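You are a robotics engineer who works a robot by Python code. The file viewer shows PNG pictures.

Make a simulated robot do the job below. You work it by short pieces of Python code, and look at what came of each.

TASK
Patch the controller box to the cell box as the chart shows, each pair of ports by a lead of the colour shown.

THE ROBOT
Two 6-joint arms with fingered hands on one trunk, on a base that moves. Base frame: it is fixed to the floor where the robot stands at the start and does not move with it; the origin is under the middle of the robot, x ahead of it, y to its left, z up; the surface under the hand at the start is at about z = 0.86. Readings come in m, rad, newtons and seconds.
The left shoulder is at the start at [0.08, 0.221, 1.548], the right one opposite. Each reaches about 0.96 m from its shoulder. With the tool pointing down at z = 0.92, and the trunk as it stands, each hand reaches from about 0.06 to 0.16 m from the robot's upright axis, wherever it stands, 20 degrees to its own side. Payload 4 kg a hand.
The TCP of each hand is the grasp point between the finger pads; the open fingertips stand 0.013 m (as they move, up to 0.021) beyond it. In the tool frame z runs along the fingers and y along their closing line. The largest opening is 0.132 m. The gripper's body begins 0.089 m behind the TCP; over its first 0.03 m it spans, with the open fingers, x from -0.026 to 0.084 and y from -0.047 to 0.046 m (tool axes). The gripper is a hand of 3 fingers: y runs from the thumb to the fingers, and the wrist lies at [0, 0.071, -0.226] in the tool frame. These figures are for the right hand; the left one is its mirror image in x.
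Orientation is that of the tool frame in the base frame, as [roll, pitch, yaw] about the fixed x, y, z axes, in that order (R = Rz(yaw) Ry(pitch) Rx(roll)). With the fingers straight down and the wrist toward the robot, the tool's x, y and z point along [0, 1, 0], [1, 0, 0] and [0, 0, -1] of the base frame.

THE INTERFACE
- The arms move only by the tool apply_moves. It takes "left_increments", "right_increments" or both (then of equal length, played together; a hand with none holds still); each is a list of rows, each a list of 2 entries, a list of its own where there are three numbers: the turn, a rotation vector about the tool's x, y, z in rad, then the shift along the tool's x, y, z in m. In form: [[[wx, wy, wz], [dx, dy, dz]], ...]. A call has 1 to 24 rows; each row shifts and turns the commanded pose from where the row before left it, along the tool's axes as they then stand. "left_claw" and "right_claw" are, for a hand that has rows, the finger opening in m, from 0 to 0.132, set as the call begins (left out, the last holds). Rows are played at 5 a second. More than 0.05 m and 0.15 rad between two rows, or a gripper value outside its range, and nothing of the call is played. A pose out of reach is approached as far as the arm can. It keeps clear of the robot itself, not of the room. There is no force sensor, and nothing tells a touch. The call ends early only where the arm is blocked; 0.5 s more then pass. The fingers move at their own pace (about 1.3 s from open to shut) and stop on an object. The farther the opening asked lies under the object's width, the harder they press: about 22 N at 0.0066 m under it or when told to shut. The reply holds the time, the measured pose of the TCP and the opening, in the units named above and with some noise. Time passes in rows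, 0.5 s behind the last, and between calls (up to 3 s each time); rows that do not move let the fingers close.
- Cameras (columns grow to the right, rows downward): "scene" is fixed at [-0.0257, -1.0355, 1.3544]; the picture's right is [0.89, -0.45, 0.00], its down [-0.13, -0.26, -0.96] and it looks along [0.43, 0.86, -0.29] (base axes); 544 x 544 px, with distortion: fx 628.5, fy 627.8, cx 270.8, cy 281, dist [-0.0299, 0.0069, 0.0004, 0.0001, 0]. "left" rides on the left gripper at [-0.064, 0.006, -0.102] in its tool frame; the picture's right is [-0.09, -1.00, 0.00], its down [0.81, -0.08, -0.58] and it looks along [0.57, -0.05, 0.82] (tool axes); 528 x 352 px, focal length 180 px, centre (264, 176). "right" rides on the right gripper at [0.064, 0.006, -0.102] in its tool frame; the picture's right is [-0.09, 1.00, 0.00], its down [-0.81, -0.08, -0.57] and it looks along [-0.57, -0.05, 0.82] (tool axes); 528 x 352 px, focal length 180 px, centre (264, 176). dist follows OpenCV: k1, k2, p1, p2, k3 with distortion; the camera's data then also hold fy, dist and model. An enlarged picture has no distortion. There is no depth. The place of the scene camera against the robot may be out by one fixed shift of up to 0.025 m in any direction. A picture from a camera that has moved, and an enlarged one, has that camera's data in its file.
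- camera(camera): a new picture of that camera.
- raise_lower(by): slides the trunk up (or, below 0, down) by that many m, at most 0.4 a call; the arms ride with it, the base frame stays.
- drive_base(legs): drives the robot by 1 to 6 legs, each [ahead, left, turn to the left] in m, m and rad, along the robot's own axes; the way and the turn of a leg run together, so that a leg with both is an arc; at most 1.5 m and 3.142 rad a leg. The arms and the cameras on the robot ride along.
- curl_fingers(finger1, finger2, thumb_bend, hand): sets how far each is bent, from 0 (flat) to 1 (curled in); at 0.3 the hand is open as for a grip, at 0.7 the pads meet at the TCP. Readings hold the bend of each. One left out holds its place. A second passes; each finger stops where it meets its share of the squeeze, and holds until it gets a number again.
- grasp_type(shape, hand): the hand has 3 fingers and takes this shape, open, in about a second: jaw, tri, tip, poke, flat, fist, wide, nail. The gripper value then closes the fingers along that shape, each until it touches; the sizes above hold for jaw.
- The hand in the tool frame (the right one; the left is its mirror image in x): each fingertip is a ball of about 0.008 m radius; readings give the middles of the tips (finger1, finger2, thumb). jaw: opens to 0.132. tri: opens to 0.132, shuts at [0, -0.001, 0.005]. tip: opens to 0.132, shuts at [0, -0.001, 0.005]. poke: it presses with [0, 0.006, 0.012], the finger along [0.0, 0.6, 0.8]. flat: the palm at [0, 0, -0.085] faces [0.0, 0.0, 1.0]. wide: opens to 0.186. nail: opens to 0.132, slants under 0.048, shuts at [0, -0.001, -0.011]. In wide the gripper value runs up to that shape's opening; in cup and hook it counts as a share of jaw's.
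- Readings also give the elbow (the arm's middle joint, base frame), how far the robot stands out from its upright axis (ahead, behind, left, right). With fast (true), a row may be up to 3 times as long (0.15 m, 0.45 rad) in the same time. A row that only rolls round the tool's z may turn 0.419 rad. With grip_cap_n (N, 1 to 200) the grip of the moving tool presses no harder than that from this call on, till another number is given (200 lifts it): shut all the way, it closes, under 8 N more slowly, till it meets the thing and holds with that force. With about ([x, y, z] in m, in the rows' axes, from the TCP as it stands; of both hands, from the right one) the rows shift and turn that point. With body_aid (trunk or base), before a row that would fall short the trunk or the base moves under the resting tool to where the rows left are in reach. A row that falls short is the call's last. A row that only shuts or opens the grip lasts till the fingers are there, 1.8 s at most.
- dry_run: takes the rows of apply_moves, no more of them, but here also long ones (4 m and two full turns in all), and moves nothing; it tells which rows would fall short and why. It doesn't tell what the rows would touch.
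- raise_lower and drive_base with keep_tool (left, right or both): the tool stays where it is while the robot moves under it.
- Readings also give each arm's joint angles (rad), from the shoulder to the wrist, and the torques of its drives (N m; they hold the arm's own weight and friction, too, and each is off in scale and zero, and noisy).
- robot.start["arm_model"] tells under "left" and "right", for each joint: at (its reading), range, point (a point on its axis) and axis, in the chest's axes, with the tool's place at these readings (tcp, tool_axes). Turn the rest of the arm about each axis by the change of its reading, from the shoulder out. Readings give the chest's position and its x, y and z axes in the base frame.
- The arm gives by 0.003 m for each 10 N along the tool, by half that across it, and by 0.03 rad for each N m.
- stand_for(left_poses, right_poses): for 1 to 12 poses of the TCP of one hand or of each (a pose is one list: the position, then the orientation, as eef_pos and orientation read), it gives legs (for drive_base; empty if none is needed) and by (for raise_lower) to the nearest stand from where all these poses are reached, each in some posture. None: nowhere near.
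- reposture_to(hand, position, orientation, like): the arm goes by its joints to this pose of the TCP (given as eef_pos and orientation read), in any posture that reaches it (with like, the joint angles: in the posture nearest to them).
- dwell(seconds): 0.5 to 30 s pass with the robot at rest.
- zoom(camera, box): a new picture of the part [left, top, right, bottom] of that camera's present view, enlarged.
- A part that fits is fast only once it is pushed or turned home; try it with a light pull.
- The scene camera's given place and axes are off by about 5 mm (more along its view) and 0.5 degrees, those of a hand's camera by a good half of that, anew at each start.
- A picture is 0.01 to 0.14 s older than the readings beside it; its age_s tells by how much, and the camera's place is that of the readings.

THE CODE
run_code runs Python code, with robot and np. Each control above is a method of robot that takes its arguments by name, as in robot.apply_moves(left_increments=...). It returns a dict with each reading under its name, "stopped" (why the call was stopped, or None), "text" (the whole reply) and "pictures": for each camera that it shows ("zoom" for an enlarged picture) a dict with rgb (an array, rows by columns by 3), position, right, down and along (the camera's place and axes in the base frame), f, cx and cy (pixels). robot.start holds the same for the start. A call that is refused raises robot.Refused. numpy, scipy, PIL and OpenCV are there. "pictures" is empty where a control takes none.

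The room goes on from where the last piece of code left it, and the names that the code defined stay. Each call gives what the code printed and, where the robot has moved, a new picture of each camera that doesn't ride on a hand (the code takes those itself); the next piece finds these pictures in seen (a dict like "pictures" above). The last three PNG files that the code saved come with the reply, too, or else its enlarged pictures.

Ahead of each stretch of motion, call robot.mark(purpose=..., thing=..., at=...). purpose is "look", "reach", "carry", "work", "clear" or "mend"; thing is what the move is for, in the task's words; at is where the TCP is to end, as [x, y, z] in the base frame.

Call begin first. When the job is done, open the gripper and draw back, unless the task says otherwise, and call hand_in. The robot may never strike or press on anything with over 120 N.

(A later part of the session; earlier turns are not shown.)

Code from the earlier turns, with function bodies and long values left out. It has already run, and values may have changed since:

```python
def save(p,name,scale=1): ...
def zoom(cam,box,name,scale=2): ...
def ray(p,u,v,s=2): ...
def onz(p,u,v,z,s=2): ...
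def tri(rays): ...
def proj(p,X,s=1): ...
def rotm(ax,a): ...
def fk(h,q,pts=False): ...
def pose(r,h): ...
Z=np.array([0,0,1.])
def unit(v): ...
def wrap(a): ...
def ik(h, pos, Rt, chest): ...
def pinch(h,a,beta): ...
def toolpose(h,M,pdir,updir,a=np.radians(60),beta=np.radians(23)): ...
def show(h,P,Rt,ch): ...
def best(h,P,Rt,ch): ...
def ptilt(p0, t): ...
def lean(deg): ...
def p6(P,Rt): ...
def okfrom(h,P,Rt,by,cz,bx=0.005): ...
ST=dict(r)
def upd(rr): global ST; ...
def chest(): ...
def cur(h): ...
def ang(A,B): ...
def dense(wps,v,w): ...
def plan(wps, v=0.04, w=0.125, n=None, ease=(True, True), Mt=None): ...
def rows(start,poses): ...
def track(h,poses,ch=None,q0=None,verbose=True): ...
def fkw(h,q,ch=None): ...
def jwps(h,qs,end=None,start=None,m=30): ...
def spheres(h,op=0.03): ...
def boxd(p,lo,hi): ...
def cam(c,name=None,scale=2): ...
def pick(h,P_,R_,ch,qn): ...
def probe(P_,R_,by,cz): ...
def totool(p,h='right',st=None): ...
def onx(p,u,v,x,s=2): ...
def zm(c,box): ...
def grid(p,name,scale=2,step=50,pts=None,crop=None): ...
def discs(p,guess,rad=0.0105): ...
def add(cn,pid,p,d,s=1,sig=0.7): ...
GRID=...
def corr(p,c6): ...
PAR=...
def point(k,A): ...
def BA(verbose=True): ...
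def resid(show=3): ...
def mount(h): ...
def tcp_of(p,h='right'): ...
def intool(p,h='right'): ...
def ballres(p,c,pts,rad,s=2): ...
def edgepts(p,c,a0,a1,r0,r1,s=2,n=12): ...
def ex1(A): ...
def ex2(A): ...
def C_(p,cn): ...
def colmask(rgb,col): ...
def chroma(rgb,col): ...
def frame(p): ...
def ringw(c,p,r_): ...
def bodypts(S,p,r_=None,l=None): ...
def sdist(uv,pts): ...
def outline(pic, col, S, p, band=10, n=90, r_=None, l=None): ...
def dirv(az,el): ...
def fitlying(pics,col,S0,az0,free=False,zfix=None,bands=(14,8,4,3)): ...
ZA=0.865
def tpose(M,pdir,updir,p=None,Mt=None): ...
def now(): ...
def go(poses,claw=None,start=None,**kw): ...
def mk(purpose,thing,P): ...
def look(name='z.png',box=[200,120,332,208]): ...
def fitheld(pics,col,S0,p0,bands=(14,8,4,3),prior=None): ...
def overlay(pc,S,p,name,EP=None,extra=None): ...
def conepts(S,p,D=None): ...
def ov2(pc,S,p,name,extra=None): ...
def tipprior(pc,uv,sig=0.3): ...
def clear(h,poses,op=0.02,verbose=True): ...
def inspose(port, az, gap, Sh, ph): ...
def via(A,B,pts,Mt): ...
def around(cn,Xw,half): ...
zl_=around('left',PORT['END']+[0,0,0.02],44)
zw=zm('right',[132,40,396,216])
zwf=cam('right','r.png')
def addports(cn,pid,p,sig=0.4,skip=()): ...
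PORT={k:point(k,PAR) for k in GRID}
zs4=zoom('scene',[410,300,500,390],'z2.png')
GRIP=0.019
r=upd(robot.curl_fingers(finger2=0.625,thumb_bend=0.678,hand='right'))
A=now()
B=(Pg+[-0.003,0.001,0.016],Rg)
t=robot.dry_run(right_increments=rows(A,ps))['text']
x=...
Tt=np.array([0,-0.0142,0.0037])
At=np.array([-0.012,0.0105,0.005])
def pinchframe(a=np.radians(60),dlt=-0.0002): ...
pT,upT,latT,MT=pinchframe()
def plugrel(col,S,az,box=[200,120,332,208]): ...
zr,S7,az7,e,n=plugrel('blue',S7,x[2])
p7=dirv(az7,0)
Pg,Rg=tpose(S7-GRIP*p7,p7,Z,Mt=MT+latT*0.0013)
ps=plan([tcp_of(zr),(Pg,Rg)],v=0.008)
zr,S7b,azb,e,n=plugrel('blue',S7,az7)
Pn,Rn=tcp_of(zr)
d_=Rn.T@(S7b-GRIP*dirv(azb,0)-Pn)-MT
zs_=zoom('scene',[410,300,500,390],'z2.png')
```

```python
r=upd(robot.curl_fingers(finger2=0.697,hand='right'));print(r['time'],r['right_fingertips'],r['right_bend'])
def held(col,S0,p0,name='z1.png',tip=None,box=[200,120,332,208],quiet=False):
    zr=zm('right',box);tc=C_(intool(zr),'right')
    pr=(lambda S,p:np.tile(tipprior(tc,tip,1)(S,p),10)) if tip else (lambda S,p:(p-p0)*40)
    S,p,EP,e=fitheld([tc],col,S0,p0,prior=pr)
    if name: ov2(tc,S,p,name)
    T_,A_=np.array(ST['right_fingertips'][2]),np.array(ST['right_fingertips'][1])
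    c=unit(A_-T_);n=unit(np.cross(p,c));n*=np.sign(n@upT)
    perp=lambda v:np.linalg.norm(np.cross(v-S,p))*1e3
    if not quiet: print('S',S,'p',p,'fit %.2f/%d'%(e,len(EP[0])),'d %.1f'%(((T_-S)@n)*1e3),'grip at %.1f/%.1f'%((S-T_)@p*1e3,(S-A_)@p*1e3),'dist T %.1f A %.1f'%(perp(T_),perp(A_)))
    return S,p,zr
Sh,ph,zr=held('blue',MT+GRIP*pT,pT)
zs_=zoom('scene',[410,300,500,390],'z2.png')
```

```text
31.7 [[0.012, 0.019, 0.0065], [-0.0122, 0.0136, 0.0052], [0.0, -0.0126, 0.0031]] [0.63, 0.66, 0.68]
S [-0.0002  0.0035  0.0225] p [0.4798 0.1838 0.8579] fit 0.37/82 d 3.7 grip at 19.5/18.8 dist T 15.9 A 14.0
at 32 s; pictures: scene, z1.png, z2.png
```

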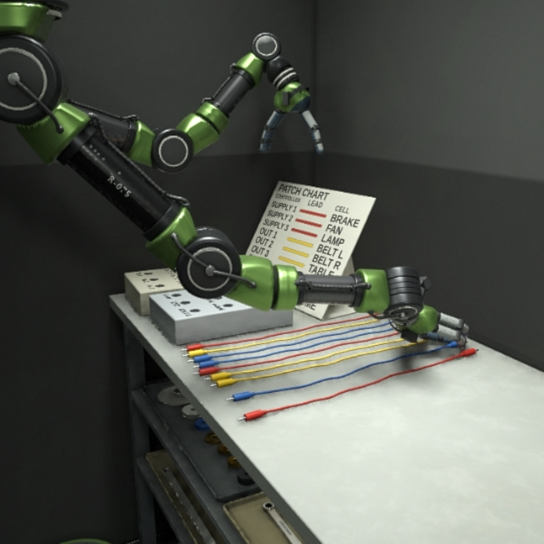

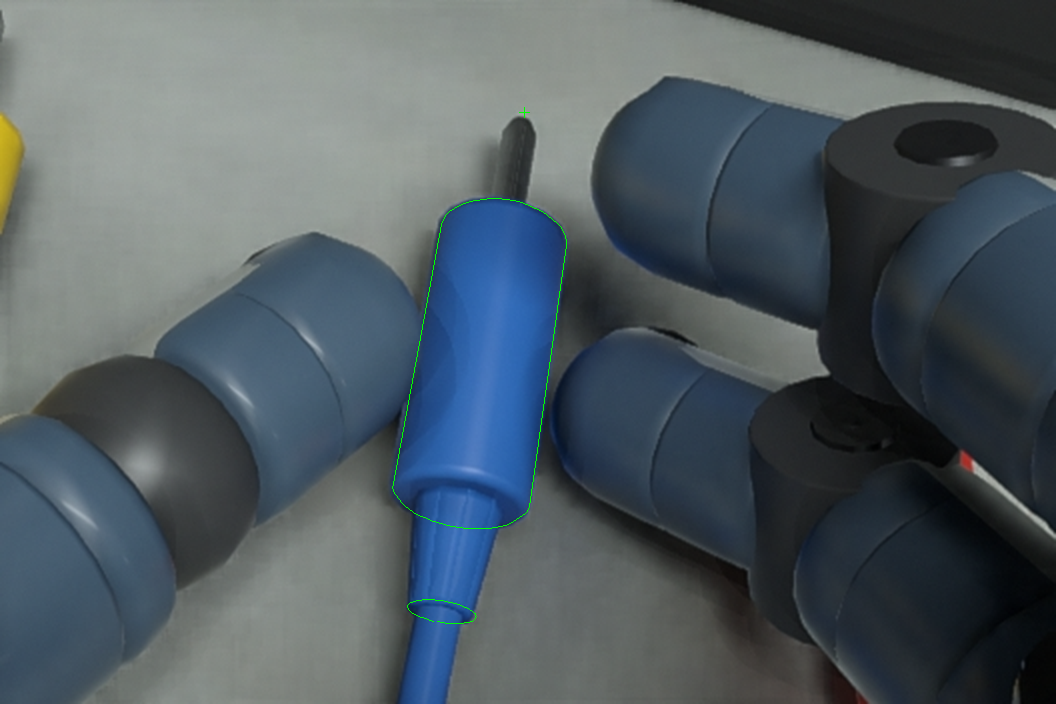

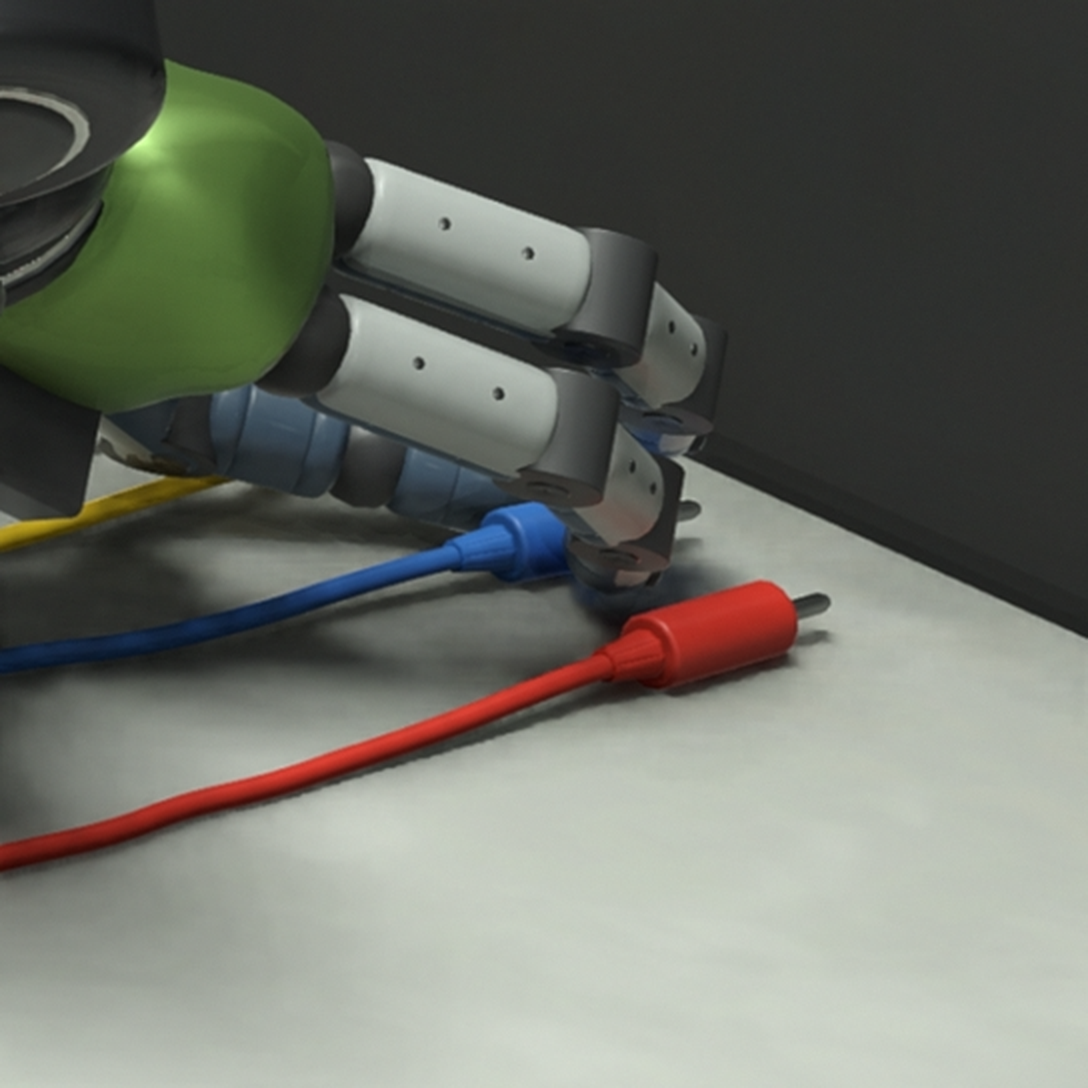

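```python
Sh,ph,zr=held('blue',Sh,ph)
zs_=zoom('scene',[410,300,500,390],'z2.png')
```

```text
S [-0.0002  0.0035  0.0226] p [0.4851 0.1855 0.8546] fit 0.35/82 d 3.8 grip at 19.5/18.8 dist T 16.0 A 14.0
at 32 s; pictures: z1.png, z2.png
```

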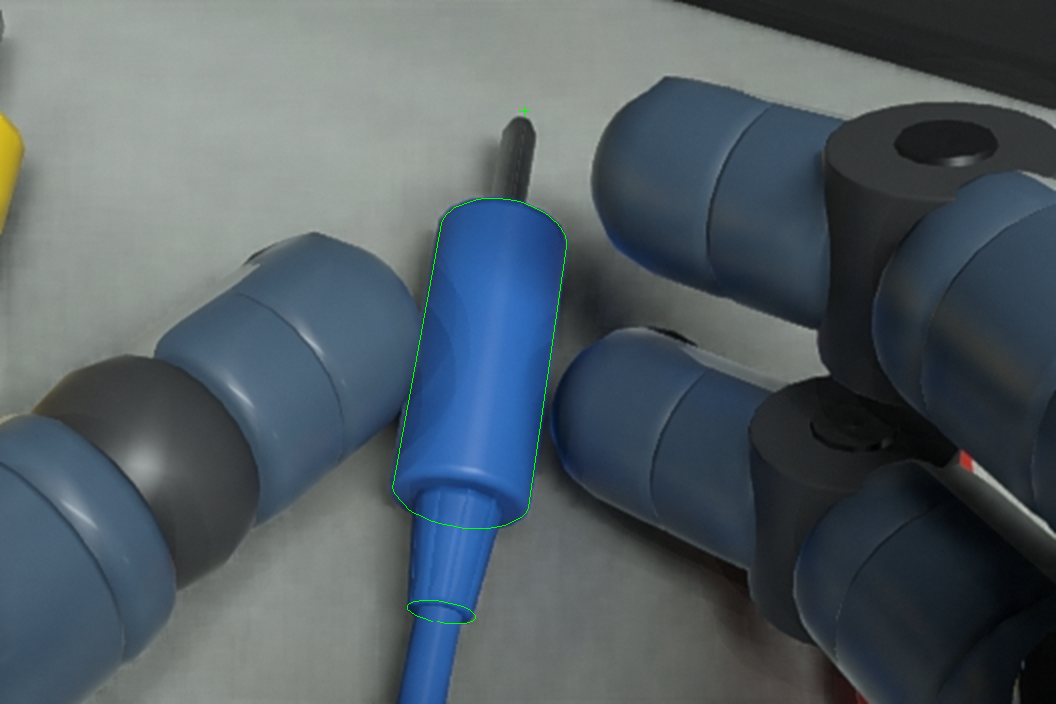

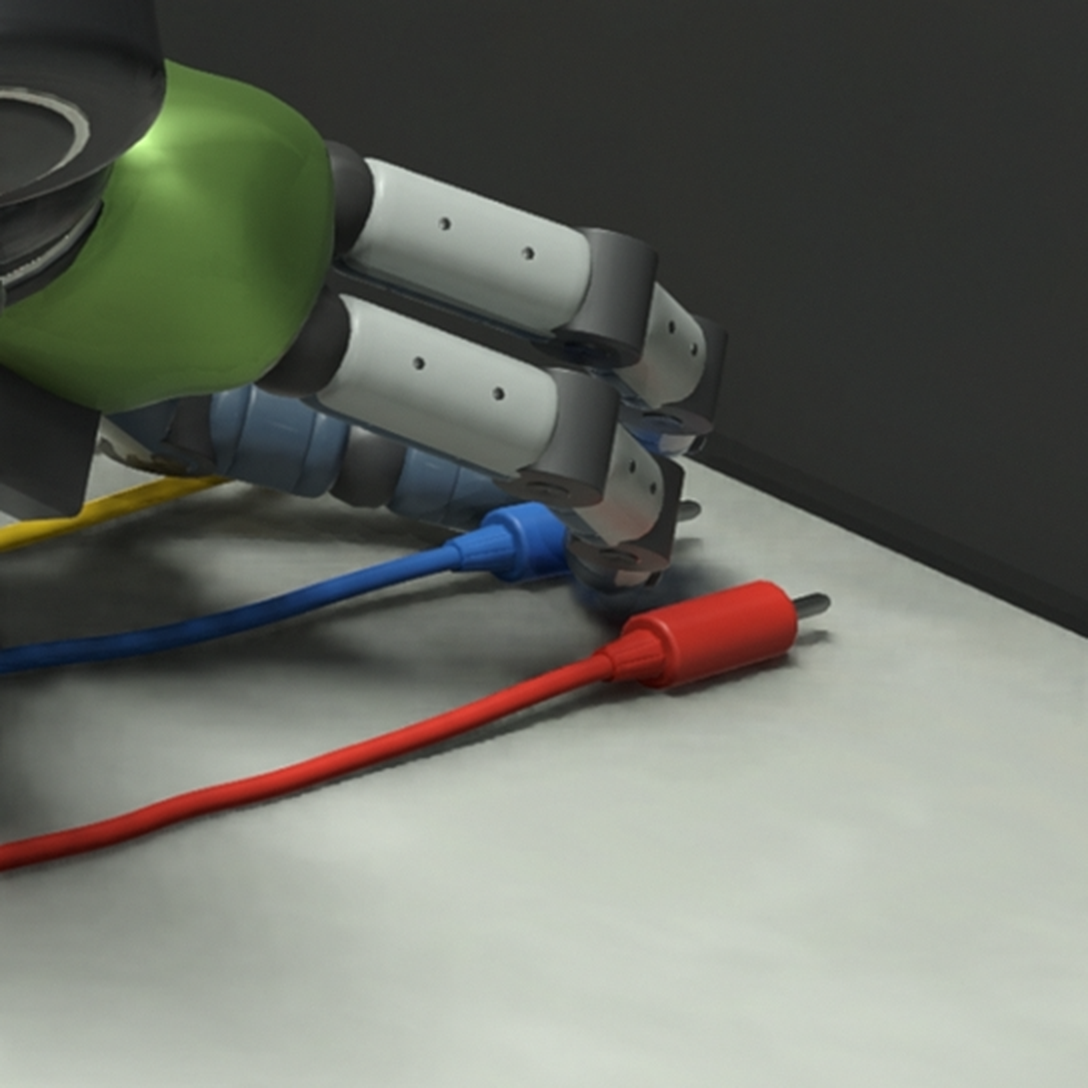

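```python
def nudge(dw,n=2,rot=None,**kw):
    Pn,Rn=now();rw=[[(Rn.T@np.array(rot)/n).tolist() if rot is not None else [0,0,0],(Rn.T@np.array(dw)/n).tolist()] for i in range(n)]
    rr=upd(robot.apply_moves(right_increments=rw,**kw));print('t',rr['time'],rr['stopped'],'moved',(now()[0]-Pn)*1e3,rr['right_fingertips'],rr['right_bend'],rr['right_joint torques']);return rr
nudge([0,0,-0.0013],1)
Sh,ph,zr=held('blue',Sh,pT)
zs_=zoom('scene',[410,300,500,390],'z2.png')
```

```text
t 32.6 None moved [ 0.2492  0.1513 -0.1317] [[0.012, 0.019, 0.0065], [-0.0122, 0.0117, 0.0059], [0.0, -0.0126, 0.0031]] [0.63, 0.68, 0.68] [1.75, 17.3, -1.27, 6.66, 0.19, 0.26, 0.17]
S [0.0004 0.0023 0.0223] p [0.4644 0.1996 0.8628] fit 0.35/71 d 2.9 grip at 19.8/18.2 dist T 14.2 A 13.7
at 33 s; pictures: scene, z1.png, z2.png
```

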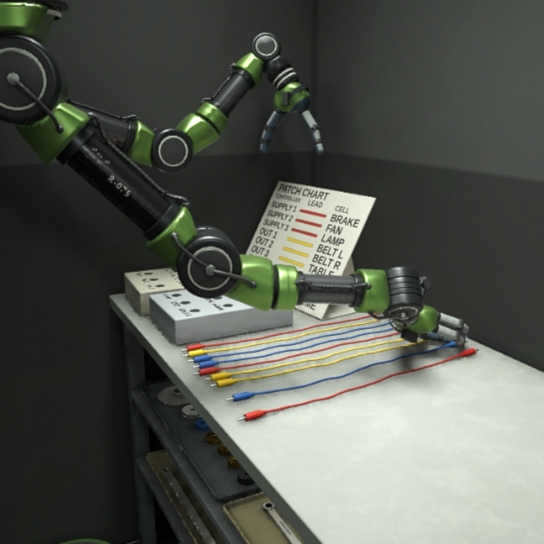

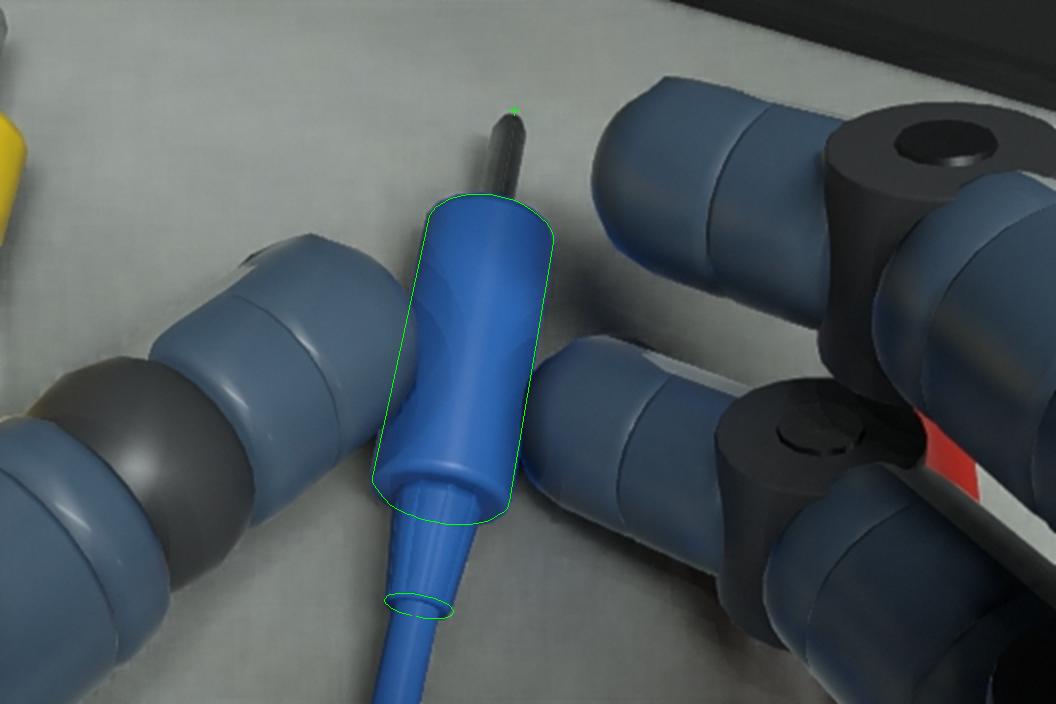

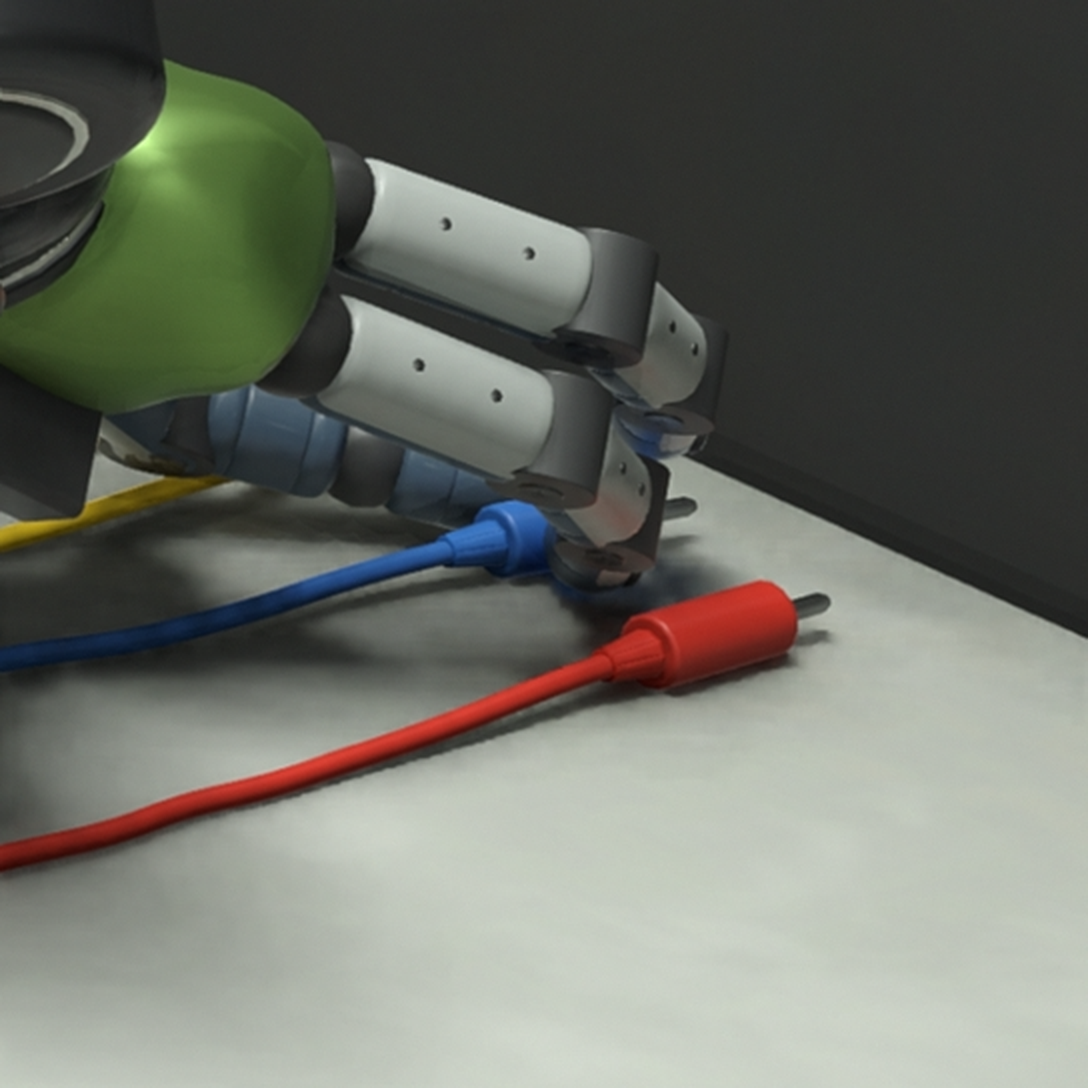

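```python
Pn,Rn=now()
mk('carry','blue lead, far plug',Pn+[-0.005,0,0.04])
go(plan([(Pn,Rn),(Pn+[-0.005,0,0.04],Rn)],v=0.012));print(ST['right_fingertips'],ST['right_bend'])
Sh,ph,zr=held('blue',Sh,ph)
zs_=zoom('scene',[400,285,490,375],'z2.png')
```

```text
t 34.5 err [-1.0052 -1.3895 -2.935 ] mm [ 0.0015 -0.0002  0.0006] w 0.0204 cz 1.3706
[[0.012, 0.019, 0.0065], [-0.0118, 0.0097, 0.0052], [-0.0012, -0.0138, 0.0043]] [0.63, 0.69, 0.67]
S [-0.0273 -0.005   0.0444] p [0.4614 0.2102 0.8619] fit 0.48/14 d 37.4 grip at 24.4/23.5 dist T 42.1 A 37.9
at 35 s; pictures: scene, z1.png, z2.png
```

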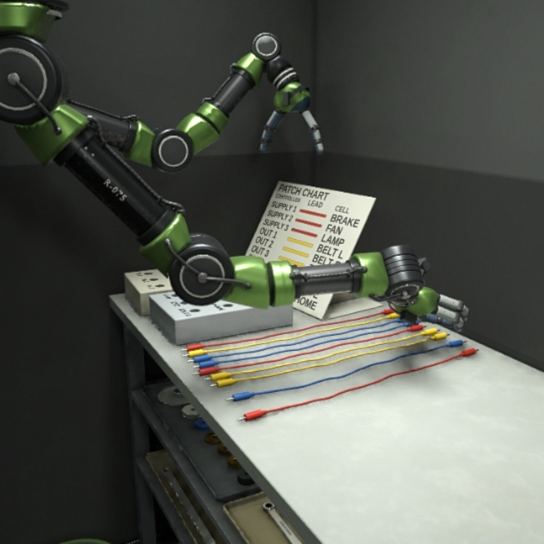

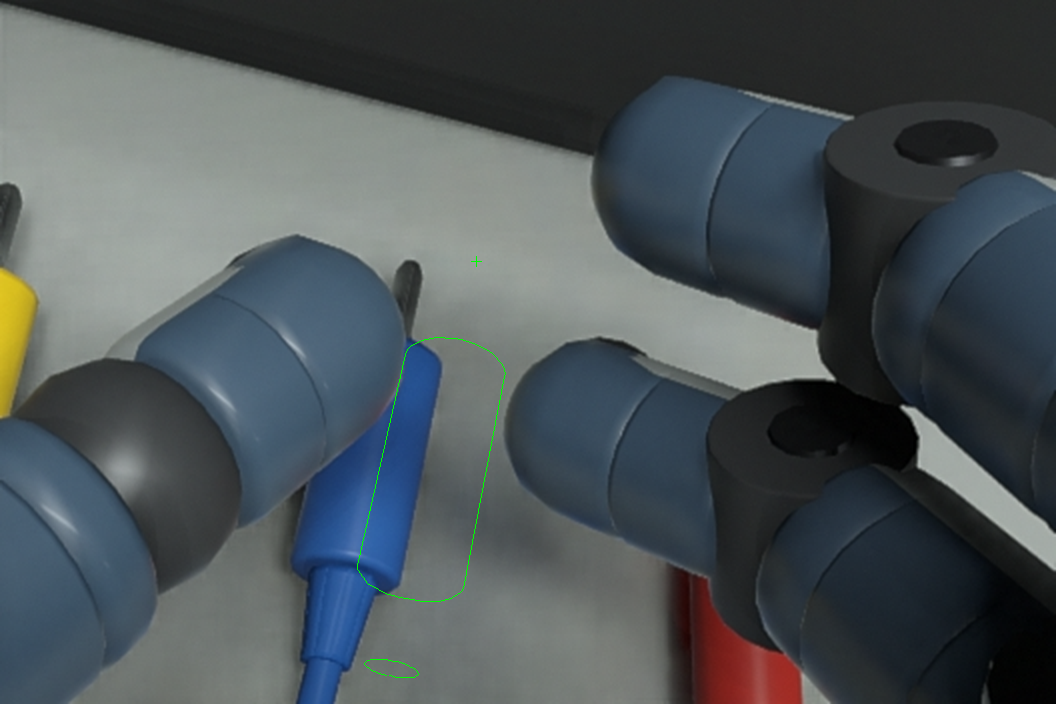

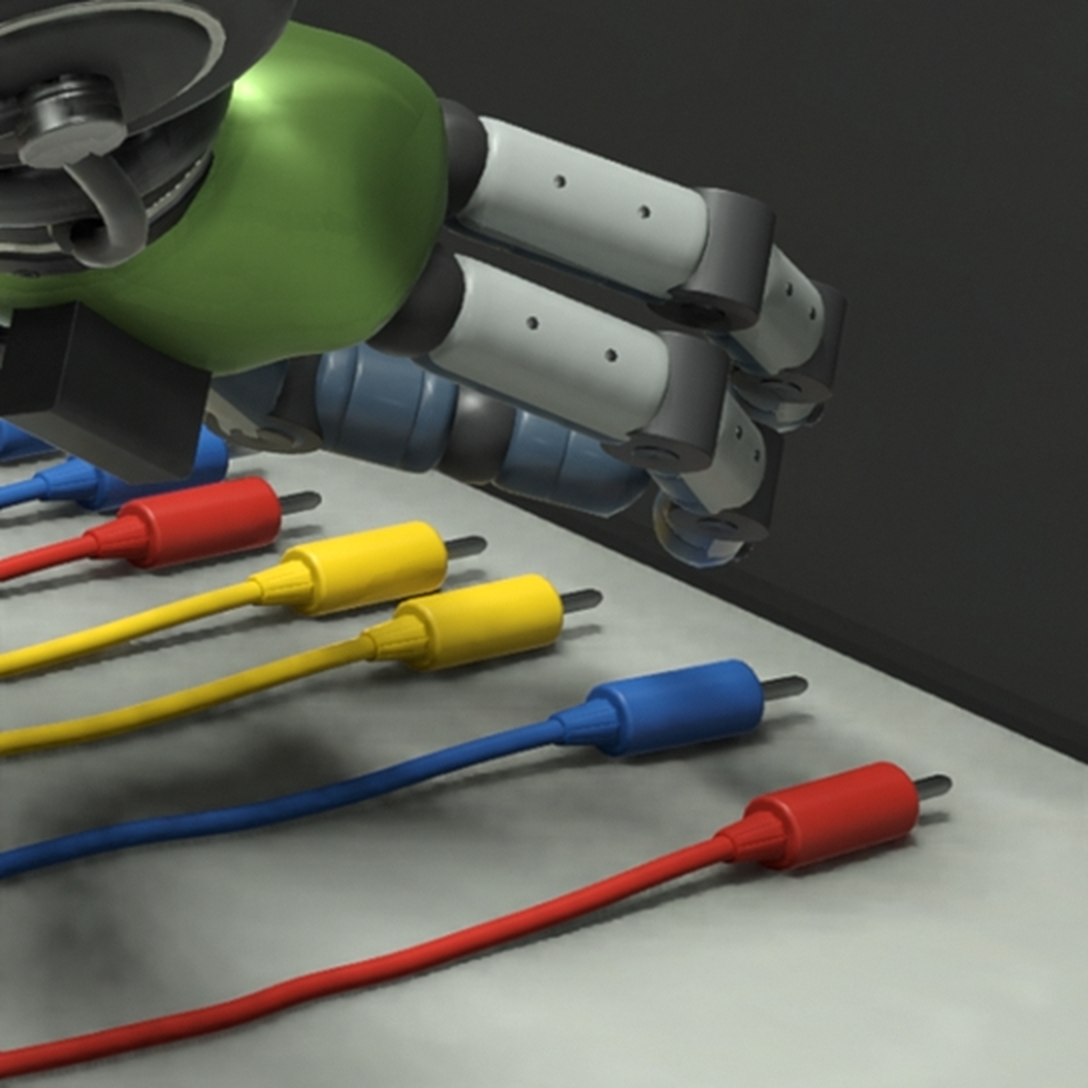

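```python
mk('mend','blue lead, far plug',Pg)
r=upd(robot.curl_fingers(finger2=0.645,hand='right'));print(r['right_fingertips'],r['right_bend'])
zr,S7,az7,e,n=plugrel('blue',S7+[0,0.002,0],az7);print(S7,az7,e,n)
x,EP,e=fitlying([C_(zr,'right'),C_(zs_,'scene')],'blue',S7,az7,zfix=False);print(x,e)
S7=np.array([x[0],x[1],x[3]]);az7=x[2];p7=dirv(az7,0)
Pg,Rg=tpose(S7-GRIP*p7,p7,Z,Mt=MT+latT*0.0015+upT*0.0008)
A=tcp_of(zr);ps=plan([A,(Pg+[0,0,0.012],Rg),(Pg,Rg)],v=0.012);go(ps,grip_cap_n=6)
zr,S7b,azb,e,n=plugrel('blue',S7,az7);Pn,Rn=tcp_of(zr)
d_=Rn.T@(S7b-GRIP*dirv(azb,0)-Pn)-MT;print('plug vs pinch: along %.1f lat %.1f up %.1f mm'%(d_@pT*1e3,d_@latT*1e3,d_@upT*1e3),e,n,S7b,azb,ST['right_fingertips'],ST['right_joint torques'])
save(zr,'z1.png',2)
```

```text
[[0.012, 0.019, 0.0065], [-0.012, 0.0165, 0.0045], [-0.0012, -0.0138, 0.0043]] [0.63, 0.65, 0.67]
[ 0.8589 -0.1555  0.8658] -0.05461594853884706 0.126110471580148 58
[ 0.8572 -0.1555 -0.0543  0.8653  0.006   0.0283] 0.40072842322615543
t 37.5 err [0.0709 0.7775 2.3177] mm [ 0.0017 -0.0037  0.0046] w 0.0196 cz 1.3705
plug vs pinch: along 0.6 lat 2.0 up 0.1 mm 0.19433681494390598 82 [ 0.8577 -0.156   0.8663] -0.05895690162330192 [[0.012, 0.019, 0.0065], [-0.0118, 0.0181, 0.0047], [0.0003, -0.0124, 0.0042]] [1.81, 17.28, -1.28, 6.04, 0.17, 0.32, 0.2]
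at 38 s; pictures: scene, z1.png
```

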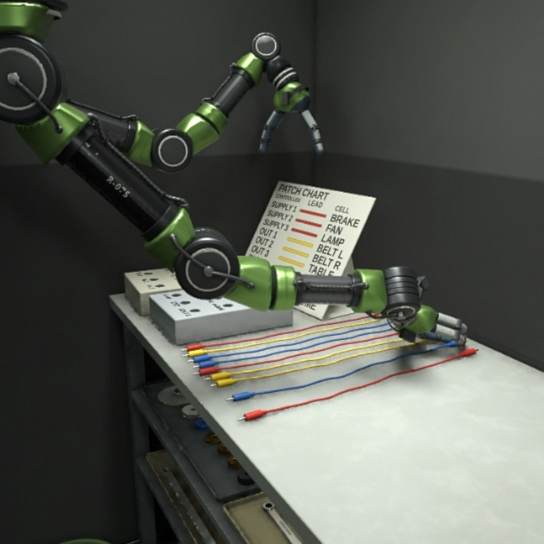

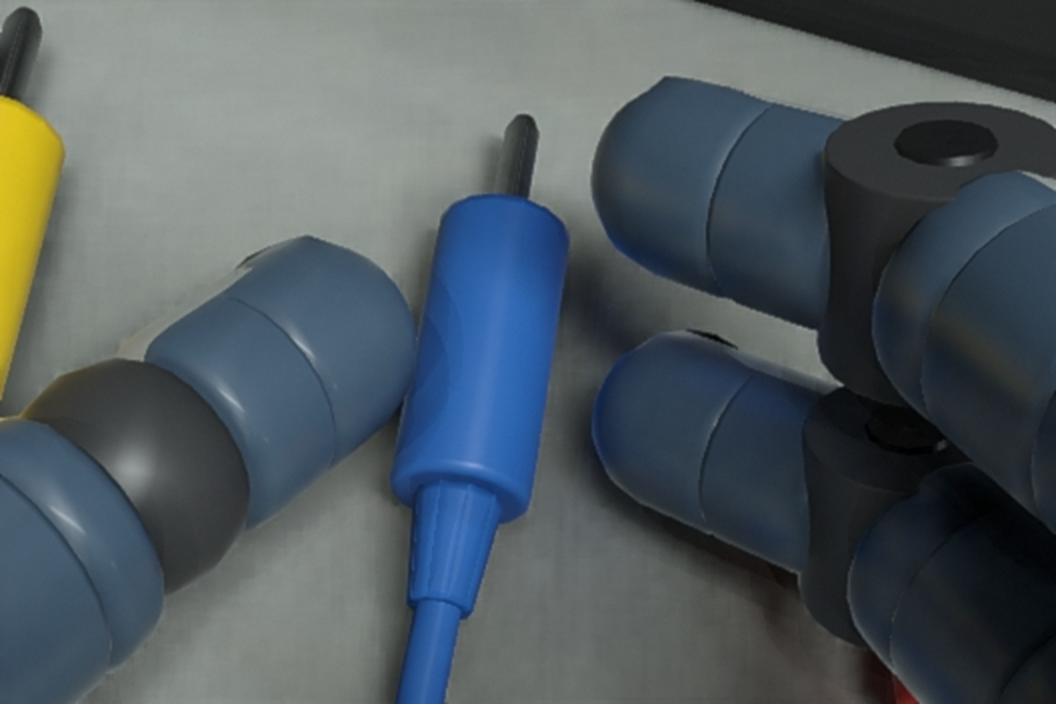

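```python
r=upd(robot.curl_fingers(finger2=0.75,thumb_bend=0.73,hand='right'));print(r['time'],r['right_fingertips'],r['right_bend'],r['right_joint torques'])
Sh,ph,zr=held('blue',MT+GRIP*pT,pT)
```

```text
38.5 [[0.012, 0.019, 0.0065], [-0.0119, 0.0133, 0.0032], [0.0006, -0.009, 0.0033]] [0.63, 0.68, 0.69] [1.59, 16.81, -1.14, 6.83, 0.2, 0.2, 0.21]
S [0.0006 0.0063 0.0221] p [0.4704 0.2356 0.8504] fit 0.47/66 d 3.5 grip at 19.6/20.3 dist T 14.2 A 12.3
at 39 s; pictures: scene, z1.png
```

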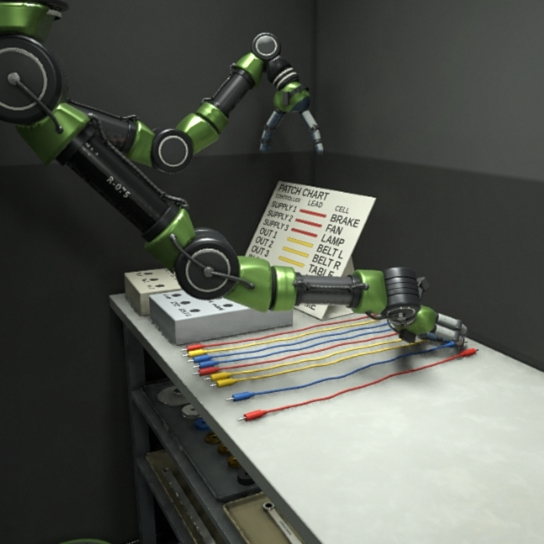

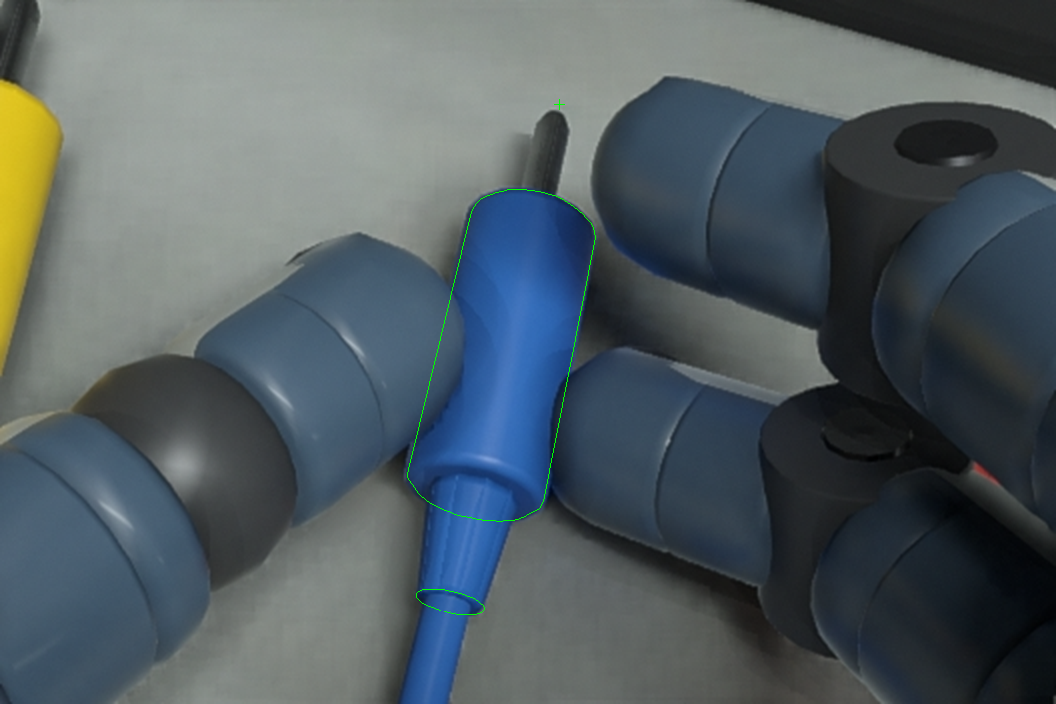

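```python
Pn,Rn=now()
mk('carry','blue lead, far plug',Pn+[-0.005,0,0.04])
go(plan([(Pn,Rn),(Pn+[-0.005,0,0.04],Rn)],v=0.012));print(ST['right_fingertips'],ST['right_bend'])
Sh,ph,zr=held('blue',Sh,ph)
zs_=zoom('scene',[400,285,490,375],'z2.png')
```

```text
t 40.3 err [-1.3432  0.2923 -0.3034] mm [-0.0027 -0.0055 -0.0017] w 0.0151 cz 1.3701
[[0.012, 0.019, 0.0065], [-0.0119, 0.0133, 0.0032], [0.0003, -0.0096, 0.0045]] [0.63, 0.68, 0.7]
S [-0.0004  0.008   0.023 ] p [0.4652 0.323  0.8242] fit 0.51/62 d 4.5 grip at 20.6/20.0 dist T 15.1 A 12.4
at 40 s; pictures: scene, z1.png, z2.png
```

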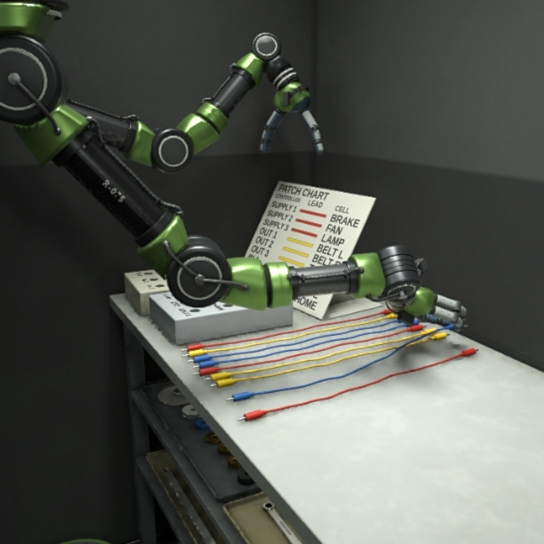

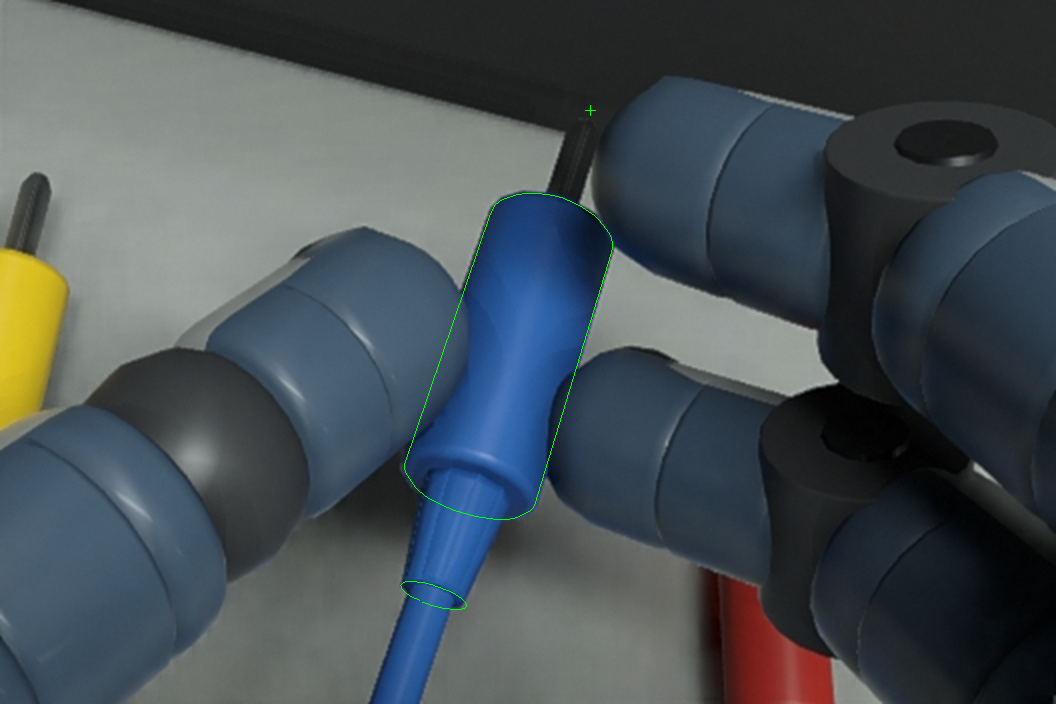

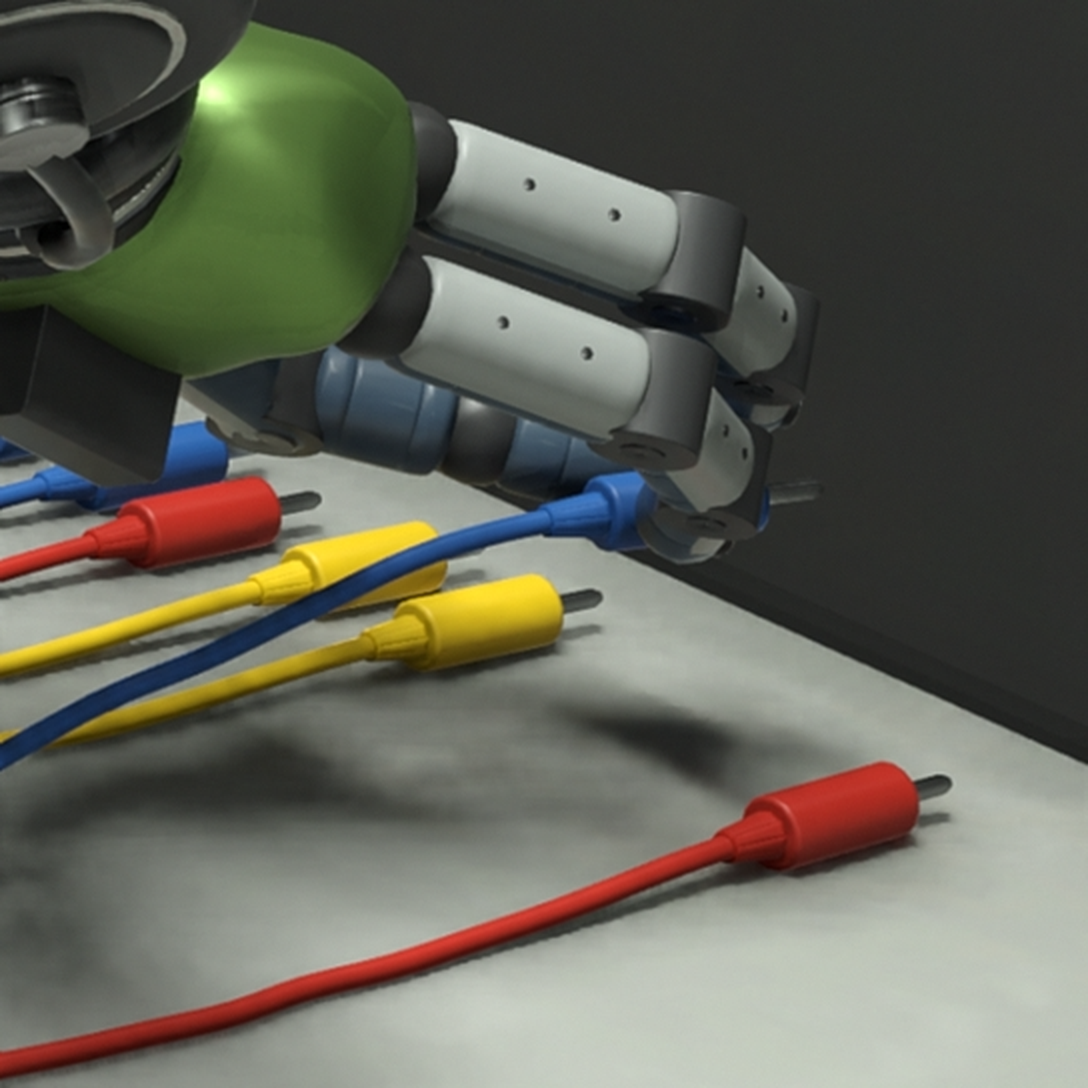

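```python
for i in range(2):
    r=upd(robot.dwell(seconds=0.7));print(r['time'],r['right_fingertips'],r['right_bend'])
    Sh,ph,zr=held('blue',Sh,ph,name='z%d.png'%(i+1))
    if Sh[0]<-0.003: break
```

```text
41.0 [[0.012, 0.019, 0.0065], [-0.0119, 0.0133, 0.0032], [0.0003, -0.0096, 0.0045]] [0.63, 0.68, 0.7]
S [-0.0007  0.008   0.0236] p [0.4668 0.3204 0.8243] fit 0.55/64 d 5.1 grip at 20.9/20.4 dist T 15.4 A 12.5
41.7 [[0.012, 0.019, 0.0065], [-0.0119, 0.0133, 0.0032], [0.0003, -0.0096, 0.0045]] [0.63, 0.68, 0.7]
S [-0.0006  0.008   0.0234] p [0.4731 0.3226 0.8198] fit 0.46/64 d 5.0 grip at 20.8/20.2 dist T 15.4 A 12.5
at 42 s; pictures: scene, z1.png, z2.png
```

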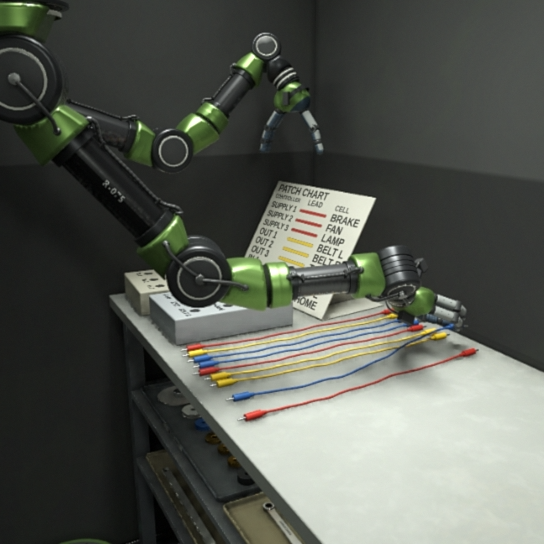

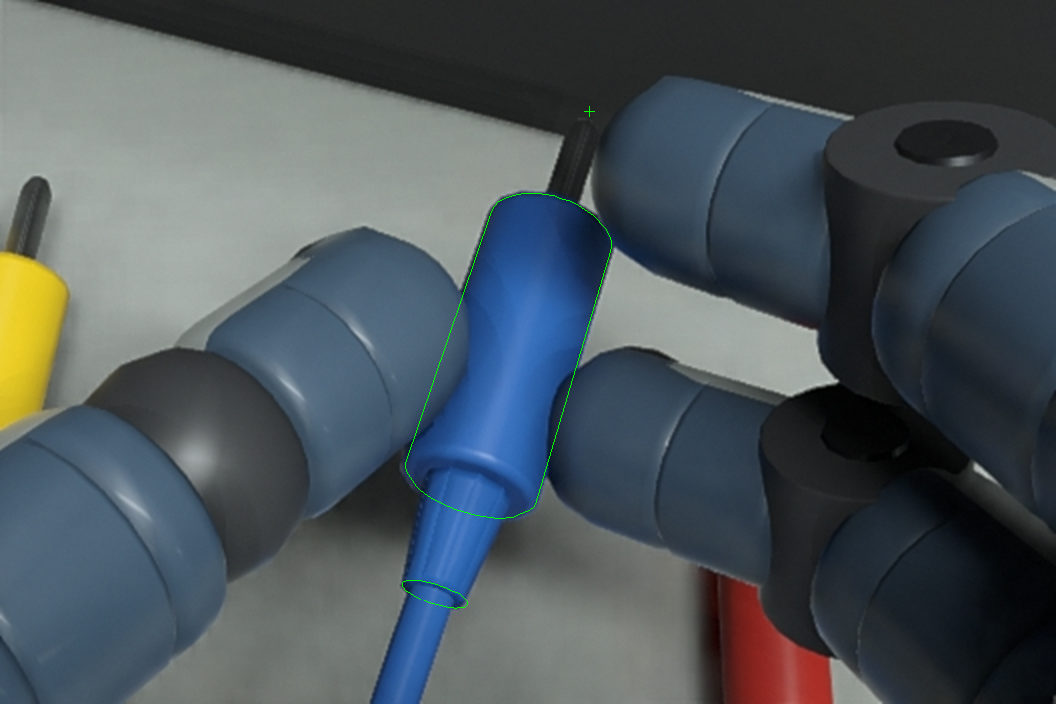

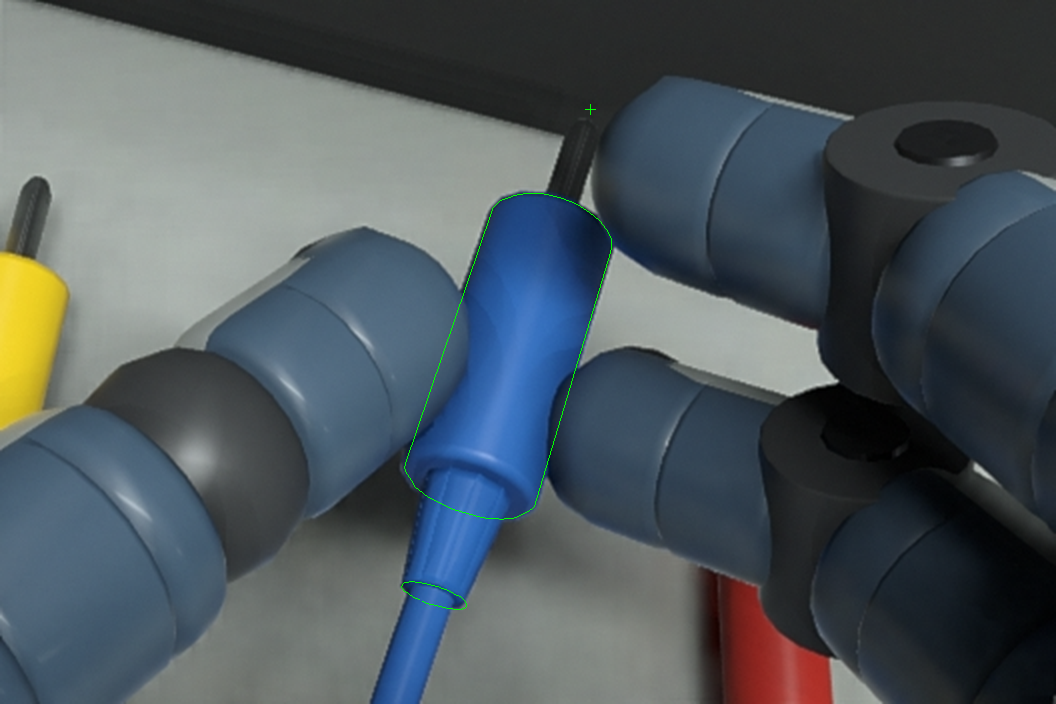

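```python
ph=unit([0.43,0.31,0.848]);Sh=np.array([0,0.0078,0.0225])
A=now();B=inspose('END',-35,0.016,Sh,ph)
W=via(A,B,[((0.79,-0.145,0.975),0.2),((0.73,-0.11,1.01),0.5),((0.58,0.04,1.02),0.78),((0.45,0.155,0.995),0.97)],MT)
ps=plan(W[:3],Mt=MT,v=0.03,w=0.1)
res=track('right',ps);clear('right',ps)
t=robot.dry_run(right_increments=rows(A,ps))['text'];print(t)
if 'every row' in t:
    mk('carry','blue lead plug to END',B[0])
    go(ps);print(ST['right_fingertips'],ST['right_bend'])
    Sh,ph,zr=held('blue',Sh,ph)
    Pn,Rn=now();zs_=around('scene',Pn,70);save(zs_,'z2.png',2)
```

```text
right 11 rows; far: [] min margin 0.15 max step 0.14 end q [ 0.25  0.76  0.    1.23  0.84 -1.86  1.44]
right clear {'table': (0.045, 0, 2), 'back': (0.055, 0, 0), 'left': (0.585, 10, 6), 'cell': (0.228, 0, 6), 'ctrl': (0.41, 0, 6), 'chart': (0.179, 10, 5)}
every row is in reach
right fingertips at the last pose, as now bent (base frame): [[0.751, -0.13, 1.016], [0.727, -0.126, 1.012], [0.737, -0.103, 1.014]]
t 44.6 err [-0.3415 -2.1693  0.9618] mm [ 0.0023 -0.0005 -0.003 ] w 0.0153 cz 1.3701
[[0.012, 0.019, 0.0065], [-0.0119, 0.0133, 0.0032], [0.0003, -0.0096, 0.0045]] [0.63, 0.68, 0.7]
S [0.0062 0.0063 0.0127] p [0.4285 0.3513 0.8325] fit 1.65/16 d -5.9 grip at 15.0/13.2 dist T 11.5 A 17.1
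at 45 s; pictures: scene, z1.png, z2.png
```

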